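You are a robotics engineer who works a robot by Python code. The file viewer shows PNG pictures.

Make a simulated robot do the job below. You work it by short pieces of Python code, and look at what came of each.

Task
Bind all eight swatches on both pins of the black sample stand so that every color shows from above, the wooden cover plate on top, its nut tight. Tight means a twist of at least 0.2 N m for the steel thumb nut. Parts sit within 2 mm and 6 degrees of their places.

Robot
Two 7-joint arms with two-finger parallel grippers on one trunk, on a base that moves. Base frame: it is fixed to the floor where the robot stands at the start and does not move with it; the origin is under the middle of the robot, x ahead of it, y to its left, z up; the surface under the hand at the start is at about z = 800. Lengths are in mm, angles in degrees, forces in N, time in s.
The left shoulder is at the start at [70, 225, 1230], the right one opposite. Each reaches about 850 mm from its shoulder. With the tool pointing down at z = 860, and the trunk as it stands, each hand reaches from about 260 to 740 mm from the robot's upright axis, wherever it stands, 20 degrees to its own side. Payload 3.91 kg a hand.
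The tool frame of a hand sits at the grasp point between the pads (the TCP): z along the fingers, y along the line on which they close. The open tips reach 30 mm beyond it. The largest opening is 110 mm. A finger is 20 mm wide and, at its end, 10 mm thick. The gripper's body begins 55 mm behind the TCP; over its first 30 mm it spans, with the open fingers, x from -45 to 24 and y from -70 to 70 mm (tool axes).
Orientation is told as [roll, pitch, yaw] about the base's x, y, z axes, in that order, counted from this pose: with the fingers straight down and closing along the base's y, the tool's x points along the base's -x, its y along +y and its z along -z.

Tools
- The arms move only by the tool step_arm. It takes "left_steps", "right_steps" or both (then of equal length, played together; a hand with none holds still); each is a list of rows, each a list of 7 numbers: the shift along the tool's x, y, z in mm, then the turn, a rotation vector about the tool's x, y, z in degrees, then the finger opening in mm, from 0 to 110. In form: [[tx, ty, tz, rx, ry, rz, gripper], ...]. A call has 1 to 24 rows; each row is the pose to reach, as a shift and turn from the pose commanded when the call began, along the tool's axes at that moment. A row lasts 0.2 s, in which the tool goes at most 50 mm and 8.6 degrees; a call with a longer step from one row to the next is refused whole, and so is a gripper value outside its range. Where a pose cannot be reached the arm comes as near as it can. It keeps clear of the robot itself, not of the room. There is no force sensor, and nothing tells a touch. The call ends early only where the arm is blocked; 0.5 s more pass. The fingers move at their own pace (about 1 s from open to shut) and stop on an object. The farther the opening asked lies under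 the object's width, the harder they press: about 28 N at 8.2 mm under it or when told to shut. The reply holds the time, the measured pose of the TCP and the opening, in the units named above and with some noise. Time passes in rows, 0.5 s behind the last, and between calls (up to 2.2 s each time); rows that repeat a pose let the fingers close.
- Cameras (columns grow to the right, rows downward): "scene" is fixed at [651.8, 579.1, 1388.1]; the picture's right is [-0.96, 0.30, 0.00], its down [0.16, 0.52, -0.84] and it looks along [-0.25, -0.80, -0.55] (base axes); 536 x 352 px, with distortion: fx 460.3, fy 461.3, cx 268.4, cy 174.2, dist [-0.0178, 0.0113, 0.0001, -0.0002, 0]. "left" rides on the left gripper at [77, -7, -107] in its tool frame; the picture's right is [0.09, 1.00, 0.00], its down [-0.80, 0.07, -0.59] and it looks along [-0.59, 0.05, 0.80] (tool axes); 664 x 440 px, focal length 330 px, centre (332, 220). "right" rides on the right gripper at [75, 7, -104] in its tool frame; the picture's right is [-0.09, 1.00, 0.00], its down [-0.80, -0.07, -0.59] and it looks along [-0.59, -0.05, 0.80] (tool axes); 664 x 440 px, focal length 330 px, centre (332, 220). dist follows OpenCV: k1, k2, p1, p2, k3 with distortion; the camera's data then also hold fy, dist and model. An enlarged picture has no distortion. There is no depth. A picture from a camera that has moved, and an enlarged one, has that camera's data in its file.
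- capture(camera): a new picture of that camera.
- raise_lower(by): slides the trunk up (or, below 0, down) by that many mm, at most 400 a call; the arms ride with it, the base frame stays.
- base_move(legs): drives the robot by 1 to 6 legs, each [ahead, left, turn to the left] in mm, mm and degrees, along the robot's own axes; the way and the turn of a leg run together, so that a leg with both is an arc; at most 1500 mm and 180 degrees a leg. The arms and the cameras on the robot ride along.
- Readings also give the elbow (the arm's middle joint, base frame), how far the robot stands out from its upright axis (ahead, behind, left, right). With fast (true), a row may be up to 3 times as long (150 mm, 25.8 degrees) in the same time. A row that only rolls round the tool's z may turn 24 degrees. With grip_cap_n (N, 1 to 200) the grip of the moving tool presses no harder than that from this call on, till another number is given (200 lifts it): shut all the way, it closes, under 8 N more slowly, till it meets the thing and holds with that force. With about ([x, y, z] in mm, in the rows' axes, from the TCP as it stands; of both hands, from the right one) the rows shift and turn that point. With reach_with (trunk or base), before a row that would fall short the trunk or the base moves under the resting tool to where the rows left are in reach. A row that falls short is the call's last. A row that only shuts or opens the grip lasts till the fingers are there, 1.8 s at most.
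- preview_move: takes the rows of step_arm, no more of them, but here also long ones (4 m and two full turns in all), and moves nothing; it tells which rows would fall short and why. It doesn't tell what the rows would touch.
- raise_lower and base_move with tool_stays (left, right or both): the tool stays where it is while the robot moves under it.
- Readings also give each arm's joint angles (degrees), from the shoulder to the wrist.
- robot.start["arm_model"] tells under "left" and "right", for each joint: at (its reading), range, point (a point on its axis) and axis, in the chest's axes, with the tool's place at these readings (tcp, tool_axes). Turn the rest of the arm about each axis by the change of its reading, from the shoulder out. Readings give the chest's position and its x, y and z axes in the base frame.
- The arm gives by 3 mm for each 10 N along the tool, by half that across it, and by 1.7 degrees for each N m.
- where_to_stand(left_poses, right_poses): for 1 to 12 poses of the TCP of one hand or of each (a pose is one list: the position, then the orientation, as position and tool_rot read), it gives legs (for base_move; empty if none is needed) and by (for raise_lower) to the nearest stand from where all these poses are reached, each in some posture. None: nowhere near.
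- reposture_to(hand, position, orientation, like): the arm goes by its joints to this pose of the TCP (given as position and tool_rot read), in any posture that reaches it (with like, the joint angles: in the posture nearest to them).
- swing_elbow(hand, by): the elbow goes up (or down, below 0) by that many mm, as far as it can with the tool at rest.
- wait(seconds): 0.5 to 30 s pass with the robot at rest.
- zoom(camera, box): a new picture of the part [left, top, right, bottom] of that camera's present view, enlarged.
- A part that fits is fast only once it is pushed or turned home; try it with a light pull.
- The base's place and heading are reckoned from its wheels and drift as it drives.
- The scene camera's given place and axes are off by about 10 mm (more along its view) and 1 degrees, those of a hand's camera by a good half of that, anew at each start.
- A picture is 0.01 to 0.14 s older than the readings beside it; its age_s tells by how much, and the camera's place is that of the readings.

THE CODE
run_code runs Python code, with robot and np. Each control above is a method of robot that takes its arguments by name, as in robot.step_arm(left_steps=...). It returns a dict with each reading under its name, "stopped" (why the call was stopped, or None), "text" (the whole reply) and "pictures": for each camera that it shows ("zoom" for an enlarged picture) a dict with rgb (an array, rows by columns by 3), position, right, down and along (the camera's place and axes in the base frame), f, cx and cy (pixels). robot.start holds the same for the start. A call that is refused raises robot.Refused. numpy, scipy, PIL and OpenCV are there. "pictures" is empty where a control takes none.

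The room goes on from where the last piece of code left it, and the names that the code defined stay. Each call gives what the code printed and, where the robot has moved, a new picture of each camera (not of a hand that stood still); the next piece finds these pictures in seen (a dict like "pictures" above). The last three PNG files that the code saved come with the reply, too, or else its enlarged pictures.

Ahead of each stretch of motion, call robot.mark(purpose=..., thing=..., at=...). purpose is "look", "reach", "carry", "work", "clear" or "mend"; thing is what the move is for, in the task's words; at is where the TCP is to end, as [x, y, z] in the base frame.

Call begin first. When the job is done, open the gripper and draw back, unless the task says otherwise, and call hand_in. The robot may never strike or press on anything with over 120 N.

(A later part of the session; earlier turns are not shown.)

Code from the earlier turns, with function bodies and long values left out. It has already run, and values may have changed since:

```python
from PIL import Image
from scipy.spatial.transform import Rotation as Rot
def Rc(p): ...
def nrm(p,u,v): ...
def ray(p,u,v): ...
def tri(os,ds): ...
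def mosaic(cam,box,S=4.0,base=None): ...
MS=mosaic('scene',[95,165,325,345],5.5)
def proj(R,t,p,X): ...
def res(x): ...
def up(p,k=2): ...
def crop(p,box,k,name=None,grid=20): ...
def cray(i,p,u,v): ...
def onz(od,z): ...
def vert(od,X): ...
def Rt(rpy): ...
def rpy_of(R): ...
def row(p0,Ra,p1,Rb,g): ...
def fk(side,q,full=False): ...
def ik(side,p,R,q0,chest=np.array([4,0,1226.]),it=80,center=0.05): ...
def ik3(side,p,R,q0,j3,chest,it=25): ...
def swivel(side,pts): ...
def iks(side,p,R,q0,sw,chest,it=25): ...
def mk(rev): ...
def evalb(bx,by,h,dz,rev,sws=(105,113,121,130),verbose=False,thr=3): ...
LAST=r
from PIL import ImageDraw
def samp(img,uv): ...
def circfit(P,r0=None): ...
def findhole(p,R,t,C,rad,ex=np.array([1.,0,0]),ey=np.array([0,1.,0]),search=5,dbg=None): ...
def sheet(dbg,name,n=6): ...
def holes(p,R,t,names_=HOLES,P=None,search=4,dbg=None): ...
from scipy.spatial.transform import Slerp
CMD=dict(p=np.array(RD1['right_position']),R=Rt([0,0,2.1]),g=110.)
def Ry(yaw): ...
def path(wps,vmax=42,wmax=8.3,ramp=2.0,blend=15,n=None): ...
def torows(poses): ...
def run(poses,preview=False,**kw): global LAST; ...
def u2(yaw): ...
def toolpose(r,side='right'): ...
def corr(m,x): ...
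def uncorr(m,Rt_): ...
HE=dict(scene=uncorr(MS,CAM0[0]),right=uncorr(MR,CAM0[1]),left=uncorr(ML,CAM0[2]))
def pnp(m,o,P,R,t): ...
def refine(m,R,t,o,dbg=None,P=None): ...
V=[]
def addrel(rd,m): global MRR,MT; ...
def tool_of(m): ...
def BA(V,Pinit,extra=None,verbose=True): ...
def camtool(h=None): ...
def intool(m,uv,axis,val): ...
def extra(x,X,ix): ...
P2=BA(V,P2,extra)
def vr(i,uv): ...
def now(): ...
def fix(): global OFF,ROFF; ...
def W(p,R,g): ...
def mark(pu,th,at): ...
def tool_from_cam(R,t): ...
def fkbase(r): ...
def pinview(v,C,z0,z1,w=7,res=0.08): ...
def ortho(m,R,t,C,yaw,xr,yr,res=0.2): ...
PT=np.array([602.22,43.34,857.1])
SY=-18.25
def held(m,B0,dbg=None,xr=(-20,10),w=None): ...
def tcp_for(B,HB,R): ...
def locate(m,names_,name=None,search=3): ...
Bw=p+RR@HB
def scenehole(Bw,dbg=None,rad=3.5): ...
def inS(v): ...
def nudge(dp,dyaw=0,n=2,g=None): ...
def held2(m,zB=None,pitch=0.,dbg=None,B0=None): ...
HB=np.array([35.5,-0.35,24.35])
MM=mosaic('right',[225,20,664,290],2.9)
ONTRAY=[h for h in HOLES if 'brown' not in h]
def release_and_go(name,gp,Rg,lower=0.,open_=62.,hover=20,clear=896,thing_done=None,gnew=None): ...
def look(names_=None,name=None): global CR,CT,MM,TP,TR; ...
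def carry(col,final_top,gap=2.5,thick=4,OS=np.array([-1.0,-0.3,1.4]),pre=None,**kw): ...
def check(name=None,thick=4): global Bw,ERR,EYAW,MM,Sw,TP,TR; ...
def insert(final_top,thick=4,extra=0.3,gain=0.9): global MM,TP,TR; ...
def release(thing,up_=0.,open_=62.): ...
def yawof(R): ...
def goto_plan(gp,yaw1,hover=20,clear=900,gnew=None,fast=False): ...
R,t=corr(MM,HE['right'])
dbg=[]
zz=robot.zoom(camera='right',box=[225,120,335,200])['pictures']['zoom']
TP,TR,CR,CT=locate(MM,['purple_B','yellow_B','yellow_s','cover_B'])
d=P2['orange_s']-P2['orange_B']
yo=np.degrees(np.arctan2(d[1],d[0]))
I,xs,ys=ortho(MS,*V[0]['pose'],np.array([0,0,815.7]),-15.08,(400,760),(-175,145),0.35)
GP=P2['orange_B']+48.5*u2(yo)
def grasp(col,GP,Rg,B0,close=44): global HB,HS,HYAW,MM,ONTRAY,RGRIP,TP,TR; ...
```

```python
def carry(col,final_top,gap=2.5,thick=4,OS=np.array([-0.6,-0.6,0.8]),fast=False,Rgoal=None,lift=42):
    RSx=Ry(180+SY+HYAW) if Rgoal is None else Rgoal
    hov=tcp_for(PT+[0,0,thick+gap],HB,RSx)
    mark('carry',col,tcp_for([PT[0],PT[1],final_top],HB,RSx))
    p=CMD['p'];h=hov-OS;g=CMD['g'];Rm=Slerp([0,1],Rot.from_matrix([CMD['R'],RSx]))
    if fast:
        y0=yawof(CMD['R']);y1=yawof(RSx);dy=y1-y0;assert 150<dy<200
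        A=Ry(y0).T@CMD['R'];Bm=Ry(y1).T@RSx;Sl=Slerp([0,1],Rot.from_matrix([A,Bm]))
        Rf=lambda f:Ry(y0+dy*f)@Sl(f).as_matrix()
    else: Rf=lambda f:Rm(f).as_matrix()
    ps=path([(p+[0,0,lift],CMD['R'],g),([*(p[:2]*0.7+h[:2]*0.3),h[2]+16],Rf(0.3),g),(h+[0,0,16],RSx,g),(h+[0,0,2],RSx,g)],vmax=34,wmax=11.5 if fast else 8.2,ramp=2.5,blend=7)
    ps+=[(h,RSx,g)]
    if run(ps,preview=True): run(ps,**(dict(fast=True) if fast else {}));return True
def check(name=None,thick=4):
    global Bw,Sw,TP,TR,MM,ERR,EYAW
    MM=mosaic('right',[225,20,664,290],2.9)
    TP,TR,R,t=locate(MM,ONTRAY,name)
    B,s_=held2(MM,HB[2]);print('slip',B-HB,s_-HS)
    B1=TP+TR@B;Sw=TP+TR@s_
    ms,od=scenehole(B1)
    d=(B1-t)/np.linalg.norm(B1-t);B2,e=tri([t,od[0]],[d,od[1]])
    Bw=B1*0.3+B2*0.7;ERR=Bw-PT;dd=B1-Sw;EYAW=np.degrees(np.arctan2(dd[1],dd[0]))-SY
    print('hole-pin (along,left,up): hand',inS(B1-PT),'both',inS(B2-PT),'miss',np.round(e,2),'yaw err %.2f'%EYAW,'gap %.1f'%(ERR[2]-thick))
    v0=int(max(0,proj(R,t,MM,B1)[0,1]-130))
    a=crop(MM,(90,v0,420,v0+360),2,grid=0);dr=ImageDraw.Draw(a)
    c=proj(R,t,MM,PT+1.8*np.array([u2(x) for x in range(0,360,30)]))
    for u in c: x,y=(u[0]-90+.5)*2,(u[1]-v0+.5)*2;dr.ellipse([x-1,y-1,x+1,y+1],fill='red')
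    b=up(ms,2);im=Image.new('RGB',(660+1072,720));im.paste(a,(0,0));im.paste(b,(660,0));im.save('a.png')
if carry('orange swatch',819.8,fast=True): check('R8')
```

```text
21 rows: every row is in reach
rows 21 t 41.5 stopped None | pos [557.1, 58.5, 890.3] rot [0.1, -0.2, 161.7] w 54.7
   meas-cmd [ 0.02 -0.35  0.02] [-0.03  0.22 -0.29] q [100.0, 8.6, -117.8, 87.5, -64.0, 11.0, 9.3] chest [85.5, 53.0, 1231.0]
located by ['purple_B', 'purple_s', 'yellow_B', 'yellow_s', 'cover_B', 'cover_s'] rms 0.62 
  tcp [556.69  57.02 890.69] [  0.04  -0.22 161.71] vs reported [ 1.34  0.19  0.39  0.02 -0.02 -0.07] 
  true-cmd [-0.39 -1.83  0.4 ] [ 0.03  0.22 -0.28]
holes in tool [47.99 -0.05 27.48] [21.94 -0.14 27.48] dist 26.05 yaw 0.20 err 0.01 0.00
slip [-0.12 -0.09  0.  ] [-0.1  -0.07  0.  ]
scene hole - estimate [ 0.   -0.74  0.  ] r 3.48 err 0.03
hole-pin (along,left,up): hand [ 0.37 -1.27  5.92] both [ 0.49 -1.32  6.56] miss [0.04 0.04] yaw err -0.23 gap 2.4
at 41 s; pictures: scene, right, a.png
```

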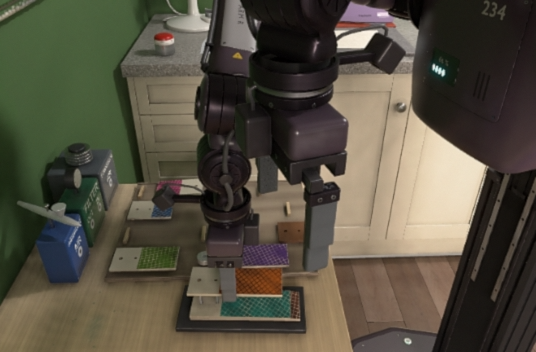

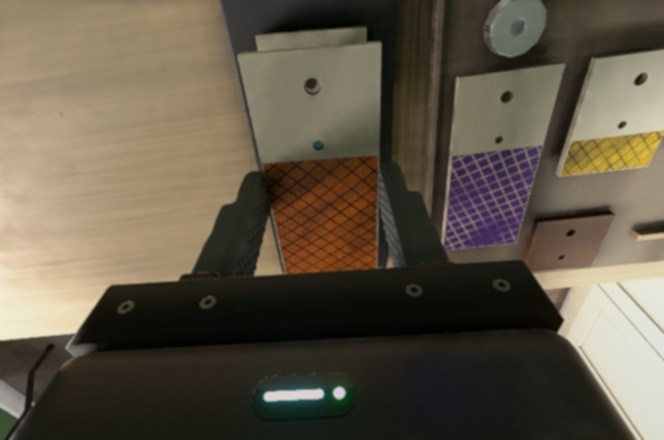

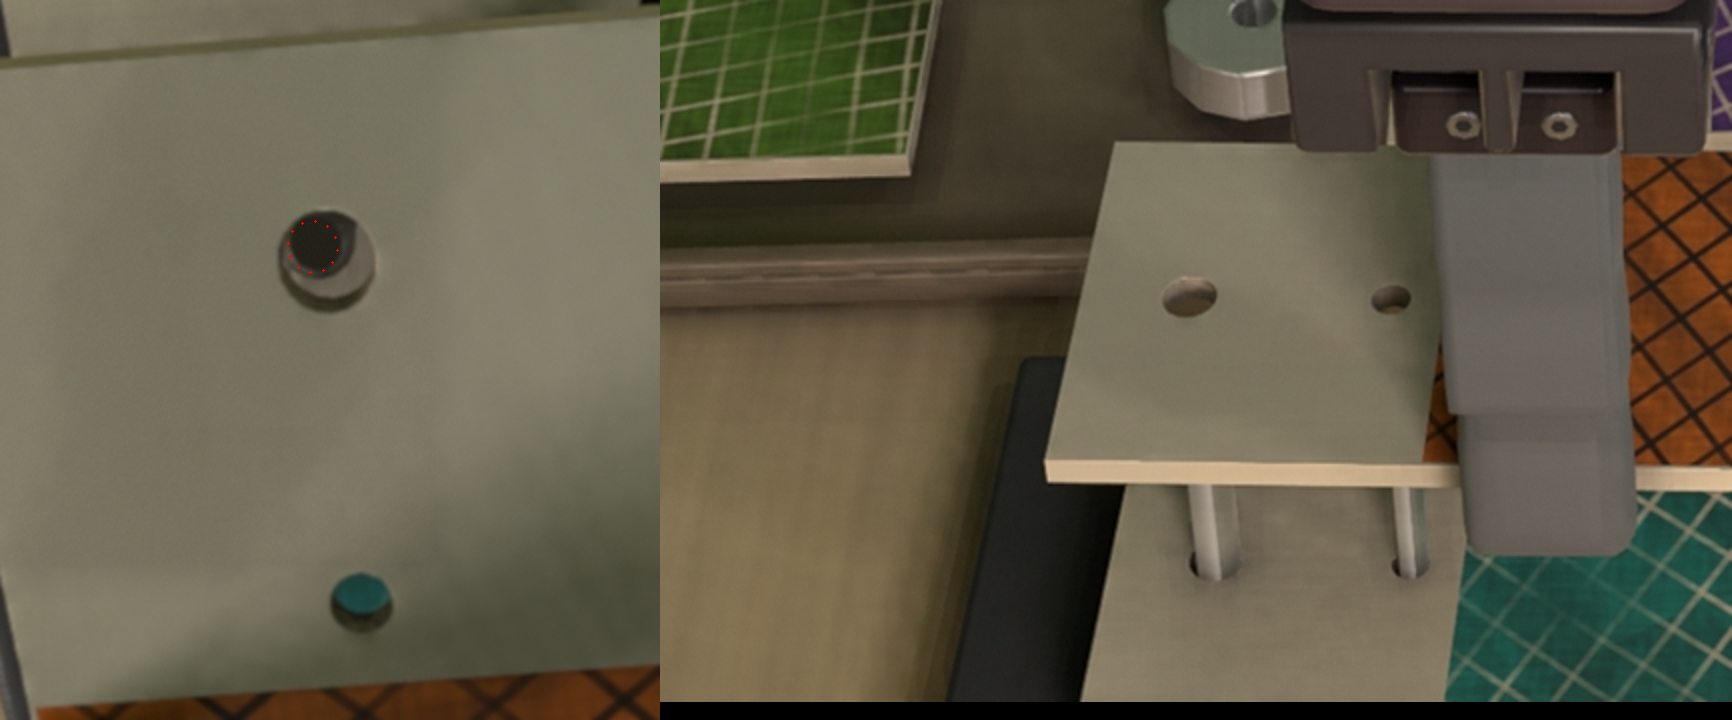

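```python
insert(819.8,extra=-1.1)
```

```text
rows 11 t 43.9 stopped None | pos [556.7, 59.2, 848.2] rot [0.2, -0.1, 162.3] w 54.7
   meas-cmd [-0.31 -0.75  0.49] [-0.16  0.16  0.12] q [95.1, 6.8, -120.3, 83.7, -61.0, 8.2, 7.4] chest [85.5, 53.2, 1231.0]
located by ['purple_B', 'purple_s', 'cover_B'] rms 0.82 
  tcp [556.05  57.87 848.64] [  0.27  -0.16 162.19] vs reported [-0.29 -0.55  1.39 -0.09  0.06 -0.06] 
  true-cmd [-0.96 -2.08  0.92] [-0.21  0.23  0.01]
top of held plate above its place: 1.2
at 44 s; pictures: scene, right, a.png
```

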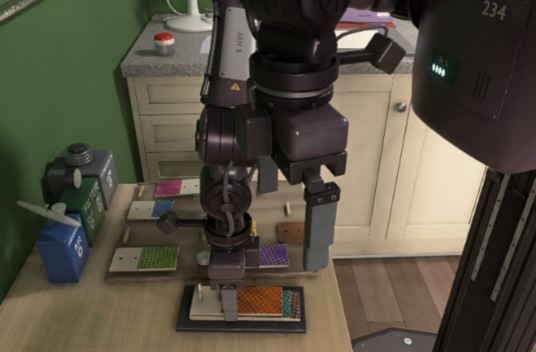

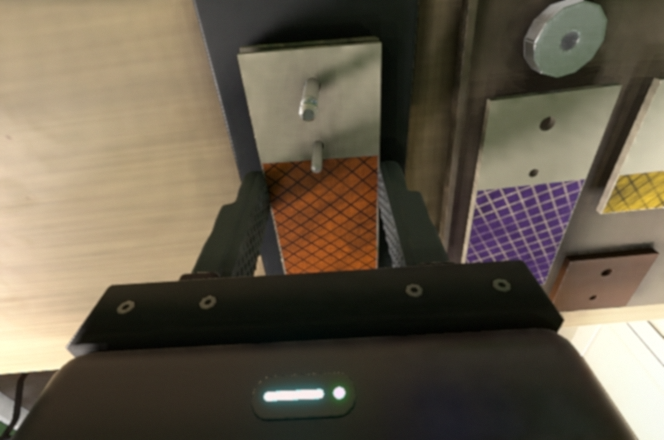

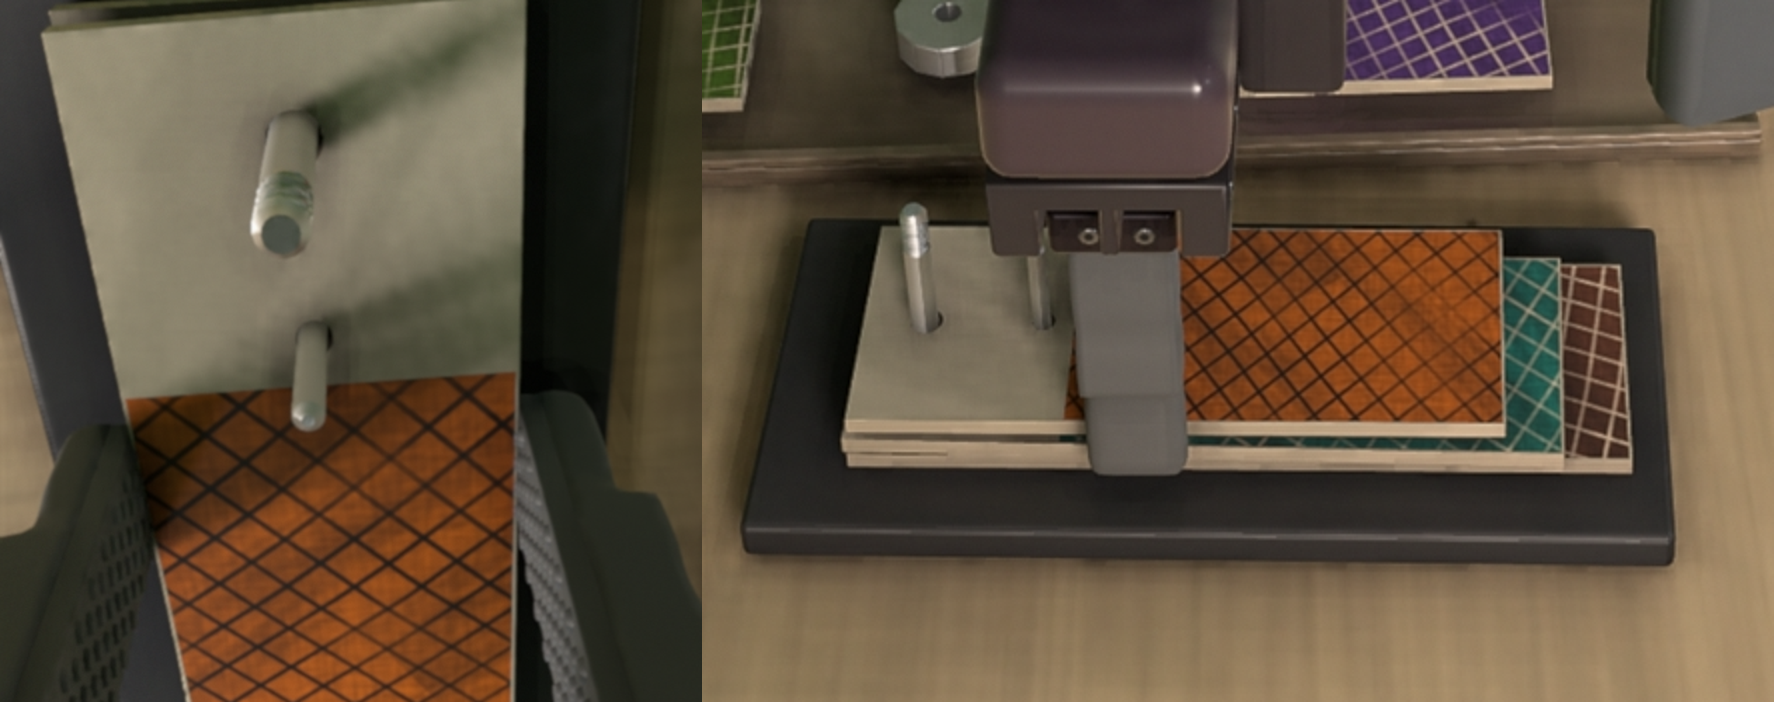

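```python
release('orange swatch')
OFF=np.array([-0.4,-1.2,0.6])
GP=P2['purple_B']-36*u2(-15.08);GP[2]=842.4
def goto_plan(gp,yaw1,hover=20,clear=898,gnew=None,fast=False):
    p=CMD['p']+OFF;h=gp+[0,0,hover];g=gnew or CMD['g'];y0=yawof(CMD['R']);Y=lambda f:Ry(y0+(yaw1-y0)*f)
    L=np.linalg.norm((h-p)[:2]);f=min(0.75,max(0.35,70/L))
    return path([(CMD['p']+[0,0,clear+4-p[2]],CMD['R'],CMD['g']),W([*(p[:2]*(1-f)+h[:2]*f),clear+2],Y(f),g),W([*(p[:2]*0.03+h[:2]*0.97),h[2]+16],Y(0.97),g),W(h,Y(1),g)],vmax=36,wmax=13 if fast else 8.2,ramp=2.5,blend=8)
def goto(thing,yaw,**kw):
    ps=goto_plan(GP,yaw,**kw)
    if run(ps,preview=True):
        mark('reach',thing,GP);run(ps,**(dict(fast=True) if kw.get('fast') else {}))
        look();print('grasp - tcp',GP-TP)
    up(robot.zoom(camera='scene',box=[170,262,320,345])['pictures']['zoom']).save('b.png')
goto('purple swatch',164.92)
```

```text
rows 1 t 44.6 stopped None | pos [555.8, 58.0, 847.8] rot [0.2, -0.2, 162.3] w 62.1
   meas-cmd [-1.21 -1.95  0.09] [-0.13  0.25  0.12] q [95.0, 6.7, -120.3, 83.5, -61.0, 8.2, 7.4] chest [85.4, 53.2, 1231.0]
8 rows: every row is in reach
rows 8 t 46.8 stopped None | pos [508.7, -39.8, 864.5] rot [0.0, 0.0, 164.6] w 62.1
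   meas-cmd [-0.74 -0.01  2.7 ] [ 0.    0.   -0.32] q [101.5, 26.0, -124.1, 106.9, -59.4, 1.7, 5.7] chest [85.7, 53.3, 1230.8]
located by ['purple_B', 'purple_s', 'yellow_B', 'yellow_s'] rms 0.51 
  tcp [508.29 -40.35 864.39] [  0.03   0.03 164.64] vs reported [-0.17  0.58  0.85  0.01  0.02  0.04] 
  true-cmd [-1.14 -0.56  2.59] [-0.03 -0.02 -0.28]
grasp - tcp [  0.74  -0.64 -21.99]
at 47 s; pictures: scene, right, b.png
```

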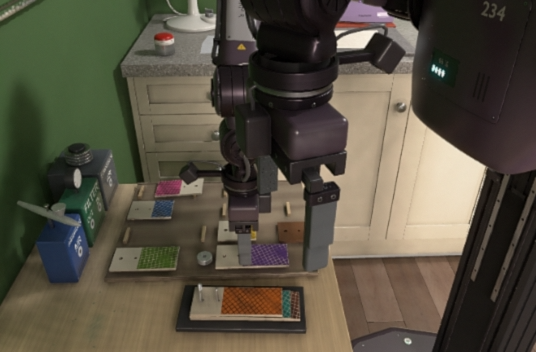

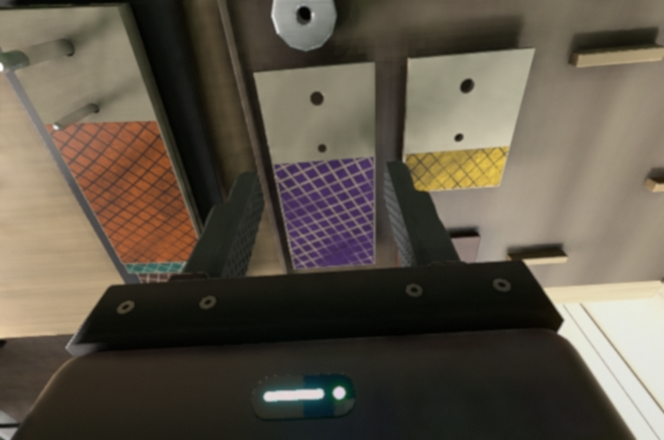

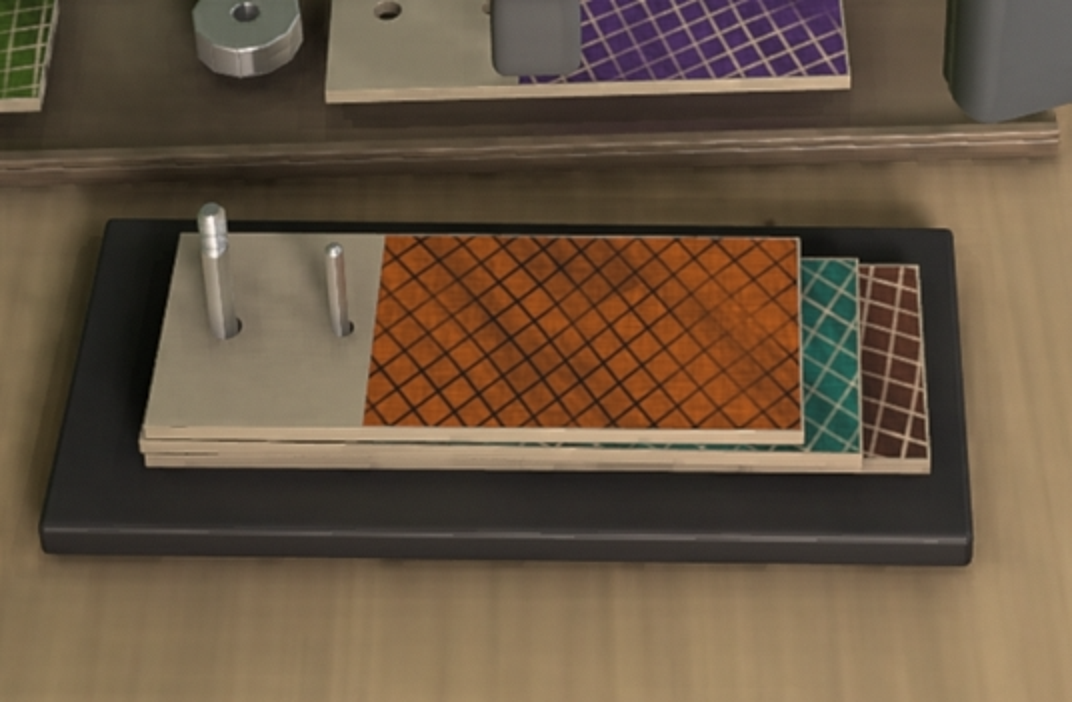

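```python
def steady(z=1.2):
    global TP
    TP=TP.copy();TP[2]=CMD['p'][2]+z
GP[2]=843.2;steady()
grasp('purple',GP,Ry(164.92),[36,0,27.4])
if 52<LAST['right_gripper_width']<57 and HB[2]<29.5:
    if carry('purple swatch',823.8,OS=np.array([-0.9,-1.0,1.0]),lift=50): check()
```

```text
rows 5 t 48.5 stopped None | pos [510.3, -40.8, 842.8] rot [0.1, -0.1, 165.2] w 54.7
   meas-cmd [ 0.12 -0.37  0.8 ] [-0.09  0.11  0.08] q [99.0, 25.1, -125.3, 104.6, -57.7, 0.2, 4.0] chest [85.8, 53.2, 1230.8]
located by ['yellow_B', 'yellow_s'] rms 0.55 
  tcp [509.15 -41.73 843.68] [  0.15  -0.1  165.15] vs reported [ 0.44 -0.85  0.26 -0.03  0.    0.02] 
  true-cmd [-1.03 -1.3   1.68] [-0.14  0.12  0.03]
zB by pose 27.894160333390506
holes in tool [35.66 -0.11 27.89] [ 9.71 -0.18 27.89] dist 25.95 yaw 0.15 err 0.01 0.02
zB by spacing 27.735083841244595
holes in tool [35.69 -0.11 27.81] [ 9.75 -0.18 27.81] dist 25.94 yaw 0.15 err 0.01 0.02
9 rows: every row is in reach
rows 9 t 50.6 stopped None | pos [567.4, 56.5, 891.6] rot [0.0, 0.0, 161.9] w 54.7
   meas-cmd [-1.76  1.17  1.19] [0. 0. 0.] q [100.6, 8.4, -118.4, 85.5, -63.9, 12.2, 7.5] chest [85.2, 52.5, 1228.7]
located by ['yellow_B', 'yellow_s', 'cover_B', 'cover_s'] rms 0.34 
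  tcp [568.54  54.8  891.55] [  0.07   0.07 161.95] vs reported [ 0.51 -0.25  0.26 -0.04  0.02  0.03] 
  true-cmd [-0.62 -0.53  1.14] [-0.08 -0.04  0.05]
holes in tool [35.7  -0.09 27.81] [ 9.77 -0.15 27.81] dist 25.93 yaw 0.13 err 0.02 0.03
slip [0.01 0.02 0.  ] [0.02 0.02 0.  ]
scene hole - estimate [-0.06 -0.67  0.  ] r 3.57 err 0.05
hole-pin (along,left,up): hand [0.16 0.52 6.68] both [0.26 0.45 7.22] miss [0.08 0.08] yaw err 0.07 gap 3.1
at 51 s; pictures: scene, right, b.png, a.png
```

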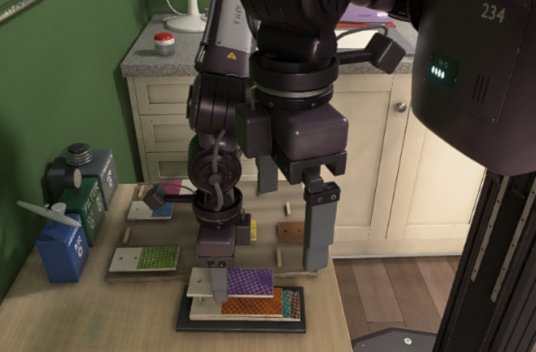

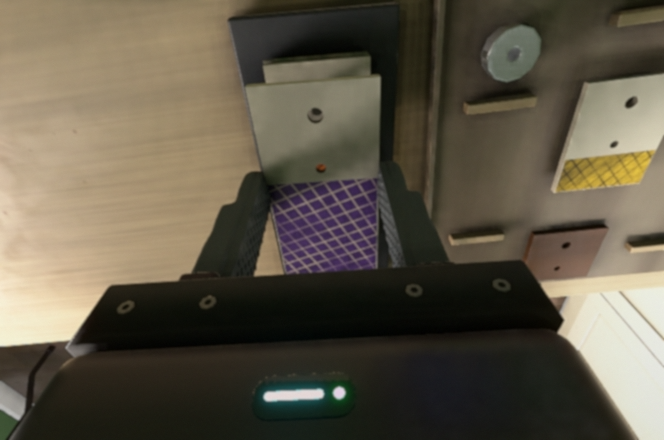

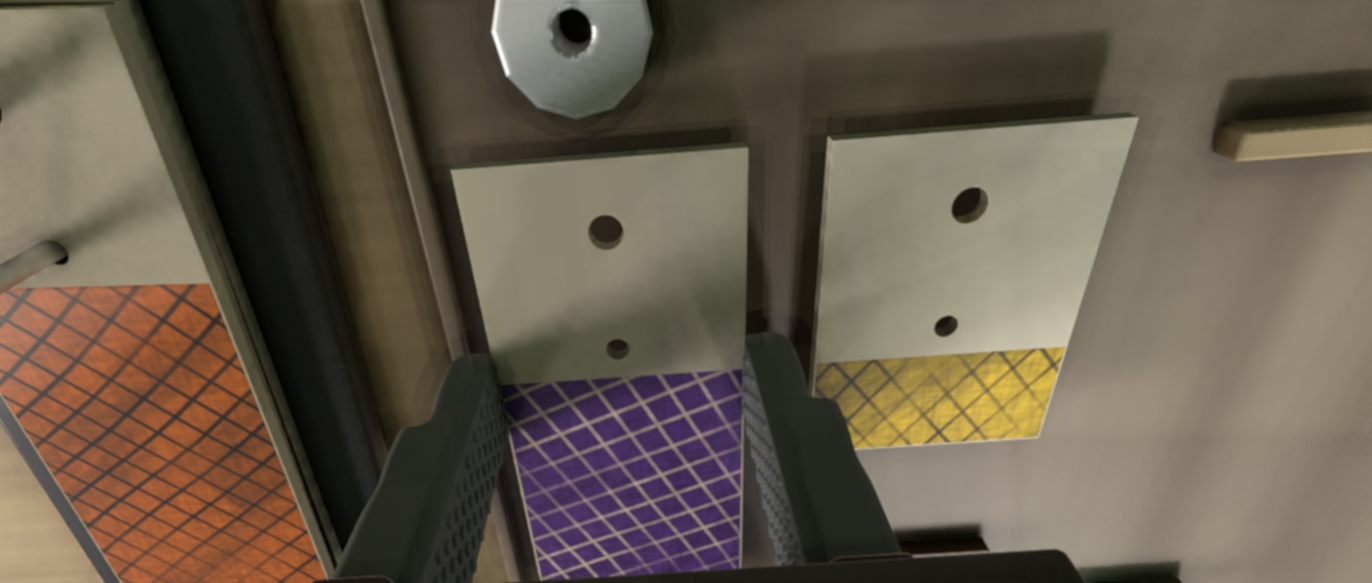

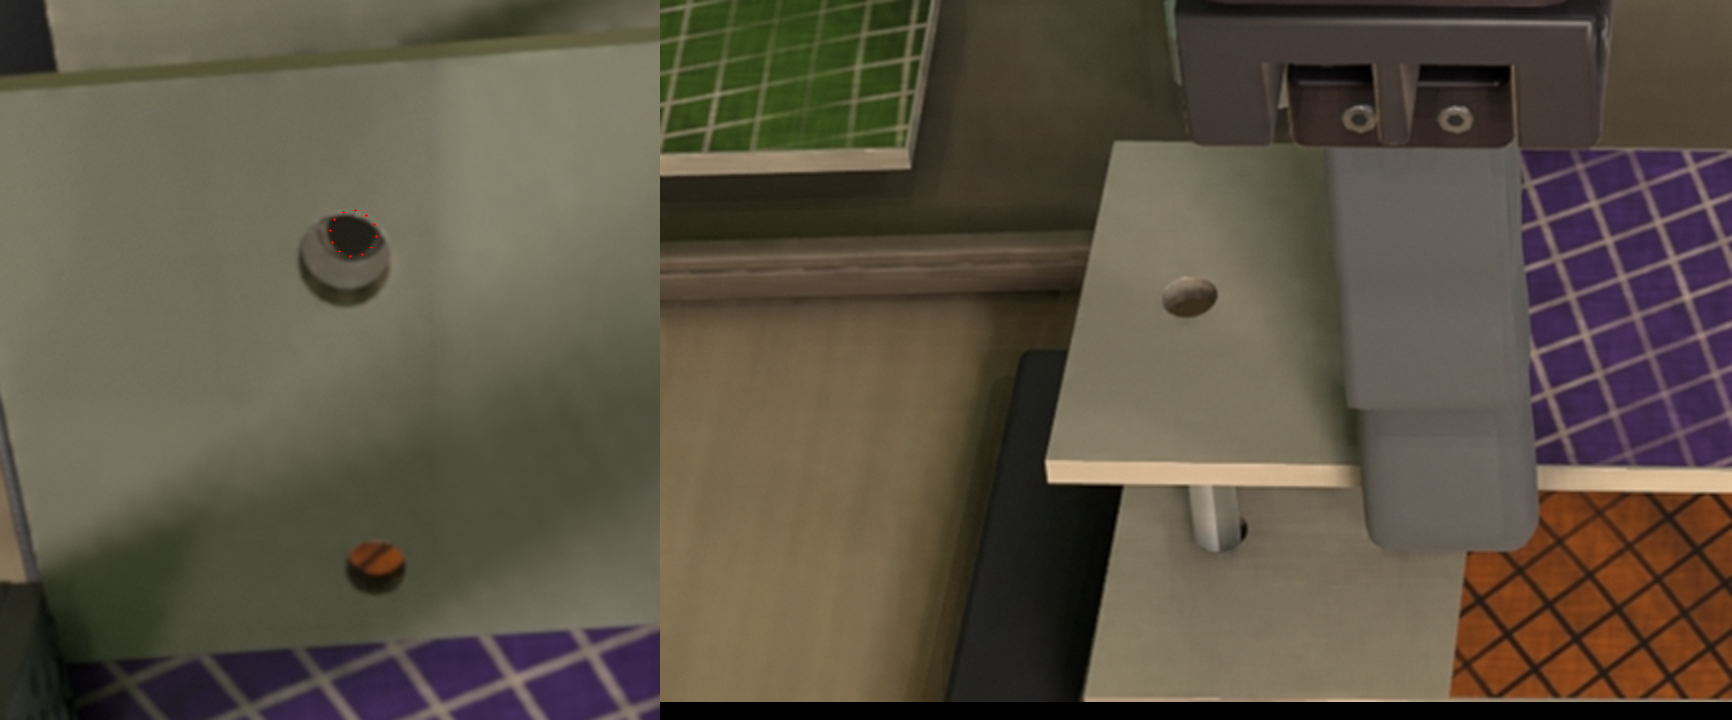

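```python
insert(823.8,extra=-0.7)
```

```text
rows 11 t 53.1 stopped None | pos [567.9, 54.0, 852.1] rot [0.0, 0.0, 162.0] w 54.7
   meas-cmd [-0.94 -1.02  1.35] [0.   0.   0.16] q [96.2, 6.6, -121.5, 82.0, -60.1, 10.0, 6.5] chest [84.0, 52.7, 1231.7]
located by ['cover_B'] rms 0.58 
  tcp [567.42  54.36 852.22] [  0.08  -0.03 162.12] vs reported [ 0.11 -0.74  0.29 -0.06  0.03  0.1 ] 
  true-cmd [-1.42 -0.67  1.46] [-0.06  0.06  0.29]
top of held plate above its place: 0.6
at 53 s; pictures: scene, right, a.png
```

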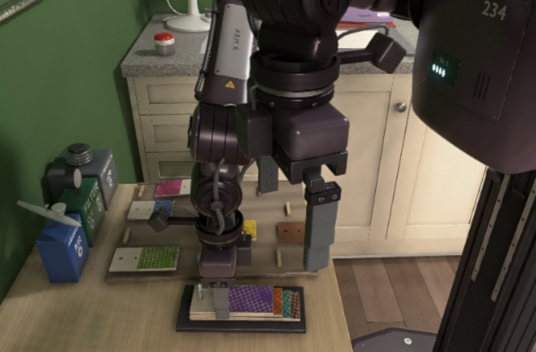

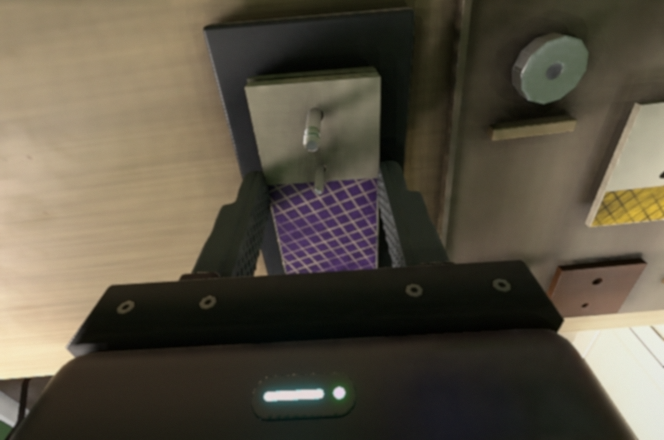

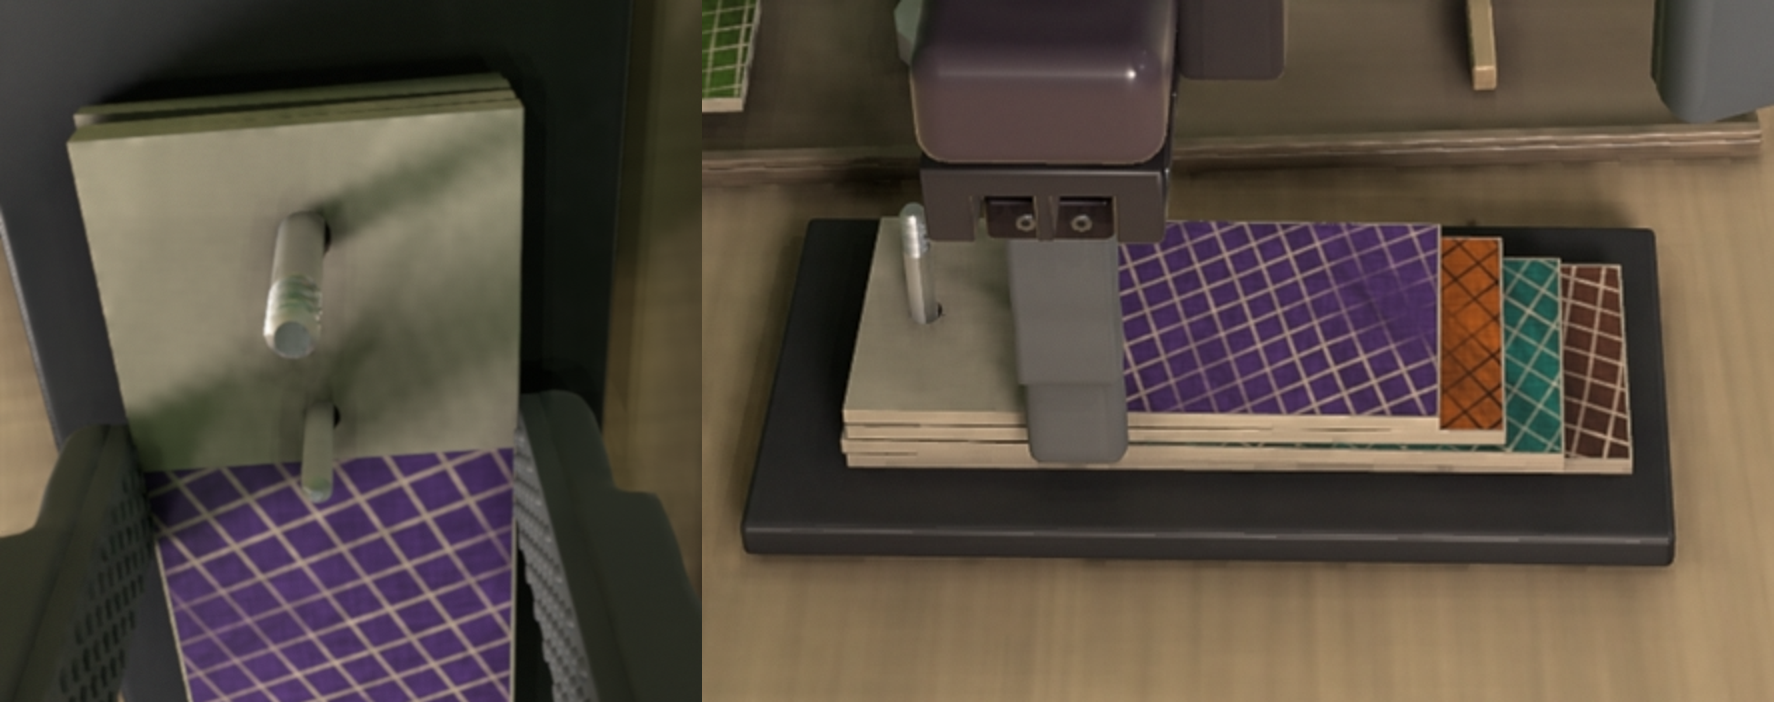

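```python
ml=robot.zoom(camera='left',box=[0,160,200,300])['pictures']['zoom'];up(ml).save('a.png')
ms=robot.zoom(camera='scene',box=[0,160,220,300])['pictures']['zoom'];up(ms).save('b.png')
```

```text
at 53 s; pictures: a.png, b.png
```

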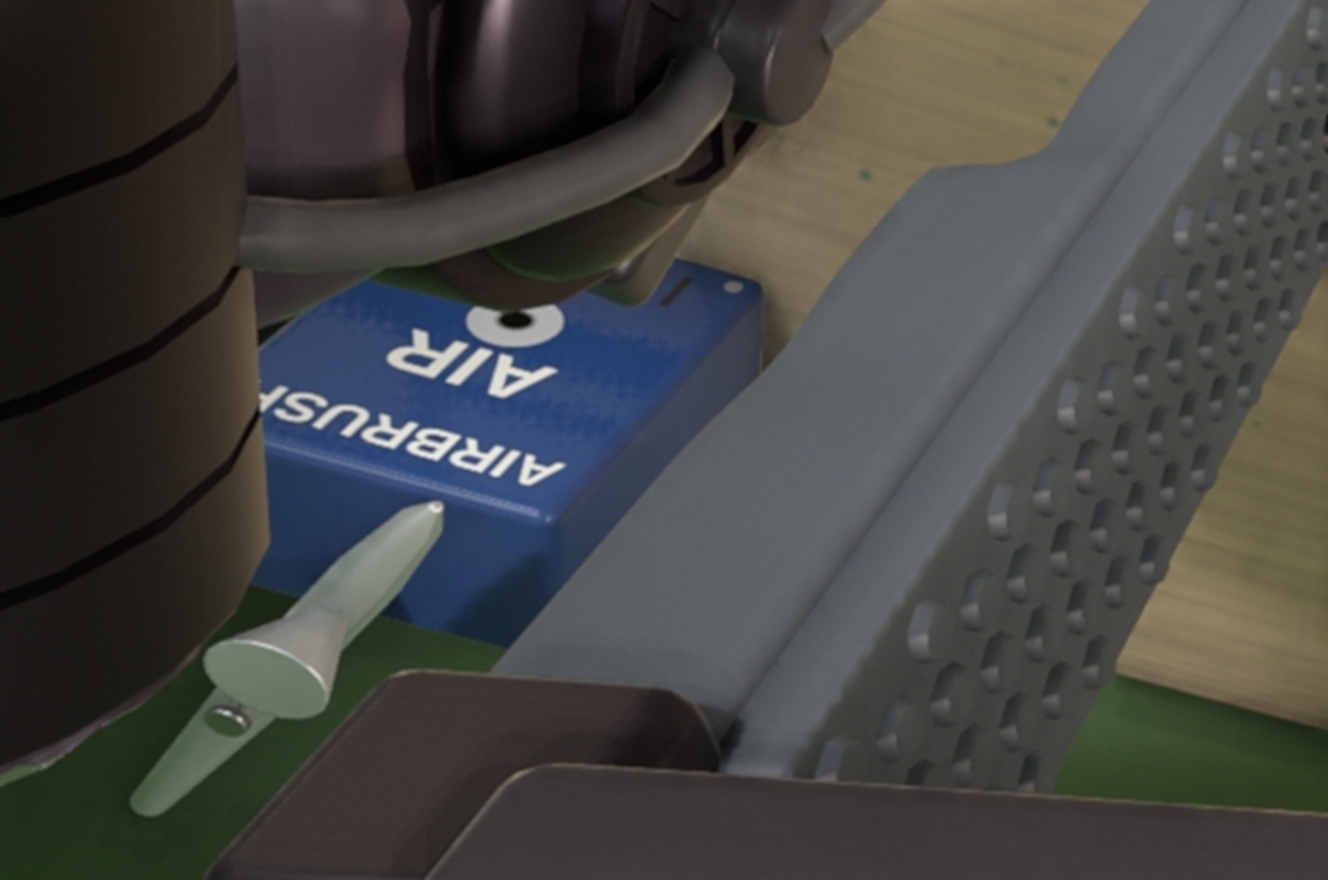

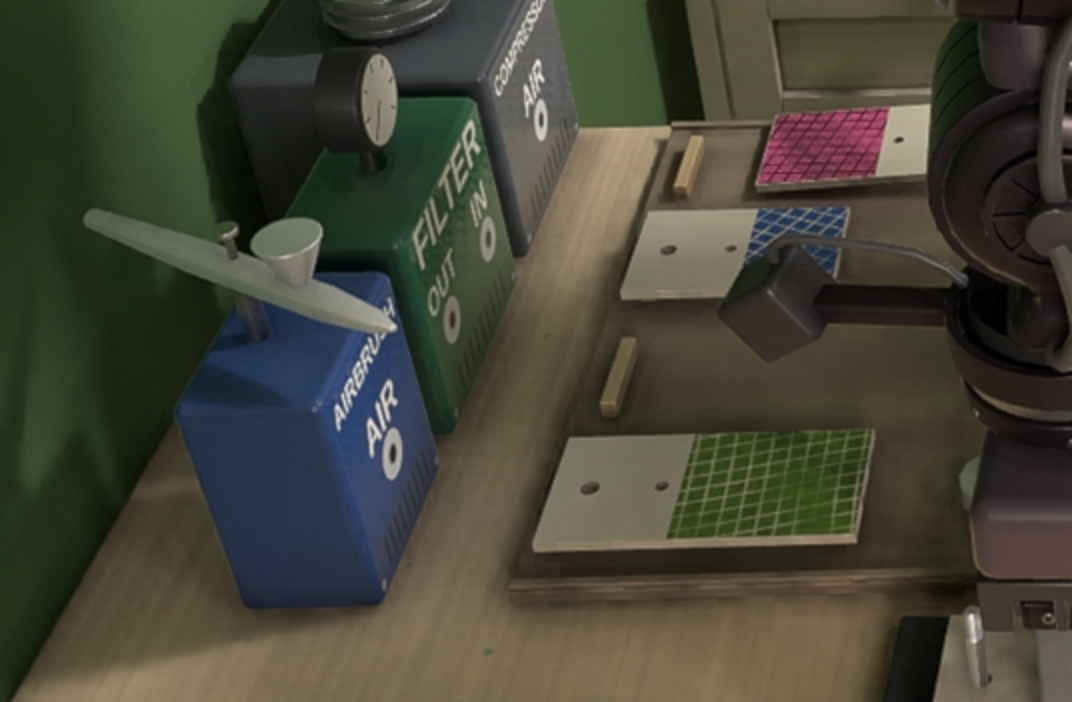

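```python
Rl,tl=corr(ml,HE['left']);Rs,ts=V[0]['pose']
def rr(R,t,m,uv): d=R@np.r_[nrm(m,uv[0]/2,uv[1]/2),1];return t,d/np.linalg.norm(d)
for n,a,b in [('nozzle',(437,508),(397,328)),('cup',(266,678),(286,239)),('end',(148,803),(90,218))]:
    X,e=tri(*zip(rr(Rl,tl,ml,a),rr(Rs,ts,ms,b)));print(n,X,np.round(e,1),'along',X@u2(-15.08),'lat',X@u2(74.92))
for uv in [(720,310),(770,360),(828,325),(745,270)]:
    o,d=rr(Rs,ts,ms,uv);o=TR.T@(o-TP);d=TR.T@d
    print('camera housing',[(o+d*(y-o[1])/d[1]).round(0) for y in(-8,24)])
```

```text
nozzle [764.43 -70.68 922.65] [0.2 0.2] along 756.4970872171125 lat 130.63633523190225
cup [ 794.94 -100.22  944.13] [0. 0.] along 793.6381694406841 lat 110.04527724639017
end [ 868.35 -168.65  920.65] [0.1 0.1] along 882.3219485090601 lat 63.070306990714045
camera housing [array([  97.,   -8., -132.]), array([ 108.,   24., -106.])]
camera housing [array([  85.,   -8., -114.]), array([ 95.,  24., -87.])]
camera housing [array([  67.,   -8., -127.]), array([  76.,   24., -101.])]
camera housing [array([  88.,   -8., -147.]), array([  98.,   24., -122.])]
at 53 s; pictures: none, as the robot has not moved
```

```python
release('purple swatch')
OFF=np.array([-0.4,-1.1,1.0])
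GP=P2['green_B']-48*u2(-15.05);GP[2]=843.2
goto('green swatch',164.95)
up(robot.zoom(camera='scene',box=[0,160,220,300])['pictures']['zoom']).save('c.png')
```

```text
rows 1 t 54.2 stopped None | pos [567.6, 55.1, 850.5] rot [0.1, -0.1, 162.0] w 61.8
   meas-cmd [-1.24  0.08 -0.25] [-0.06  0.13  0.16] q [96.1, 6.5, -121.6, 81.9, -60.0, 10.0, 6.5] chest [85.0, 52.6, 1230.7]
10 rows: every row is in reach
rows 10 t 56.8 stopped None | pos [673.8, -84.9, 861.8] rot [0.1, -0.1, 164.8] w 61.8
   meas-cmd [-0.74 -0.38 -0.4 ] [-0.07  0.12 -0.15] q [97.9, 16.9, -128.2, 67.1, -58.9, 20.2, -19.5] chest [85.7, 53.0, 1227.9]
located by ['green_B', 'green_s', 'blue_B', 'blue_s'] rms 0.74 
  tcp [673.32 -86.29 862.03] [  0.15  -0.05 164.87] vs reported [ 0.96  1.14  0.54 -0.03 -0.02 -0.05] 
  true-cmd [-1.22 -1.77 -0.17] [-0.13  0.09 -0.08]
grasp - tcp [  0.82   0.67 -18.83]
at 57 s; pictures: scene, right, b.png, c.png
```

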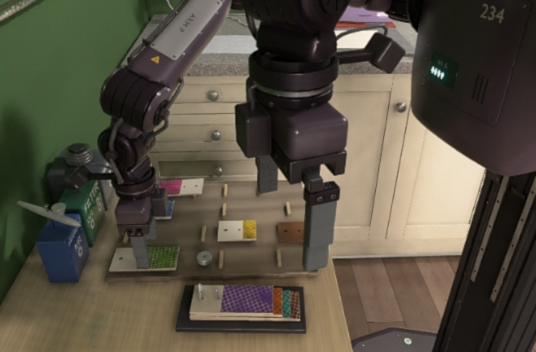

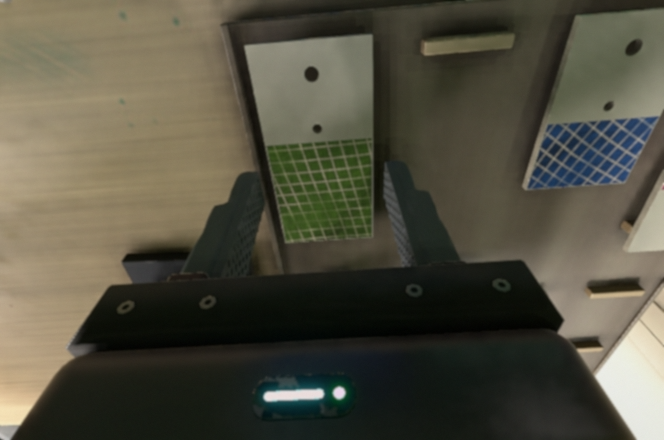

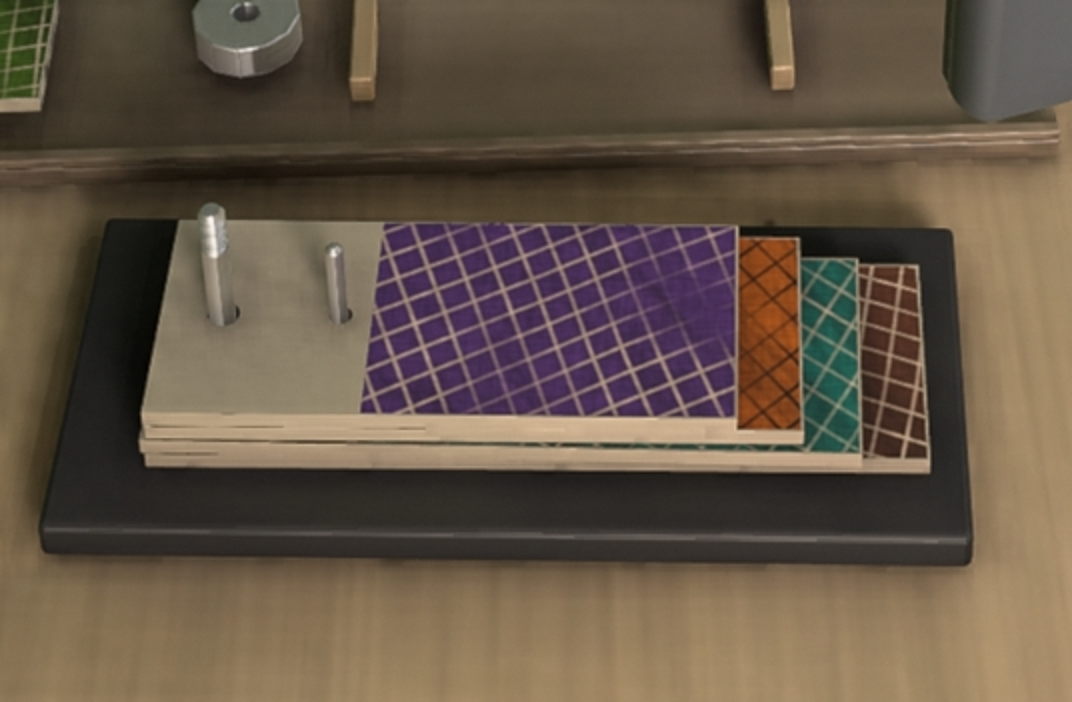

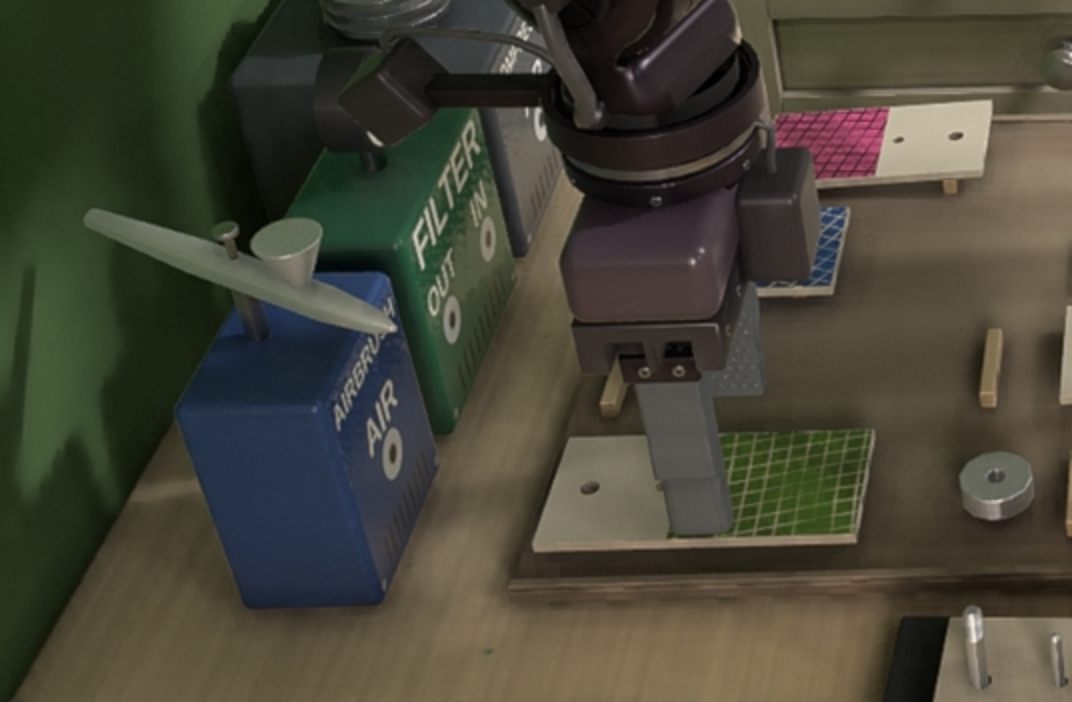

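```python
steady(0.6)
grasp('green',GP,Ry(164.95),[48,0,27.4])
if 52<LAST['right_gripper_width']<57 and HB[2]<29.7:
    if carry('green swatch',827.8,OS=np.array([-0.9,-0.9,1.0]),lift=46): check()
```

```text
rows 5 t 58.6 stopped None | pos [673.8, -84.8, 843.2] rot [0.2, -0.2, 164.8] w 55.0
   meas-cmd [-1.56 -0.95  0.6 ] [-0.23  0.31 -0.2 ] q [94.3, 16.3, -126.3, 64.0, -59.5, 18.3, -21.4] chest [85.1, 52.9, 1227.2]
located by ['blue_s'] rms 0.79 
  tcp [674.53 -84.81 842.8 ] [  0.16  -0.17 164.79] vs reported [-0.77  0.98 -0.17  0.04  0.01 -0.09] 
  true-cmd [-0.83 -0.96  0.2 ] [-0.2   0.27 -0.21]
zB by pose 26.822464367865724
holes in tool [48.03 -0.21 26.82] [22.09 -0.19 26.82] dist 25.94 yaw -0.04 err 0.02 0.01
zB by spacing 26.72118928037929
holes in tool [48.04 -0.21 26.77] [22.11 -0.19 26.77] dist 25.93 yaw -0.04 err 0.02 0.01
11 rows: every row is in reach
rows 11 t 61.2 stopped None | pos [556.9, 60.6, 888.5] rot [0.0, -0.2, 161.7] w 55.0
   meas-cmd [-0.54  1.48 -0.87] [ 0.06  0.19 -0.01] q [97.0, 9.8, -113.2, 86.4, -68.5, 8.2, 7.1] chest [84.8, 53.8, 1227.2]
located by ['yellow_B', 'yellow_s', 'cover_B', 'cover_s'] rms 0.47 
  tcp [556.73  58.88 889.68] [  0.17  -0.1  161.78] vs reported [ 0.31 -0.67  0.42 -0.09  0.    0.02] 
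  true-cmd [-0.71 -0.24  0.31] [-0.13  0.15  0.07]
holes in tool [48.04 -0.22 26.77] [22.1  -0.21 26.77] dist 25.95 yaw -0.02 err 0.02 0.01
slip [ 0.   -0.01  0.  ] [-0.02 -0.02  0.  ]
scene hole - estimate [ 0.04 -0.56  0.  ] r 3.43 err 0.05
hole-pin (along,left,up): hand [-0.07  0.68  5.72] both [0.04 0.64 6.22] miss [0.01 0.01] yaw err 0.06 gap 2.1
at 61 s; pictures: scene, right, b.png, a.png
```

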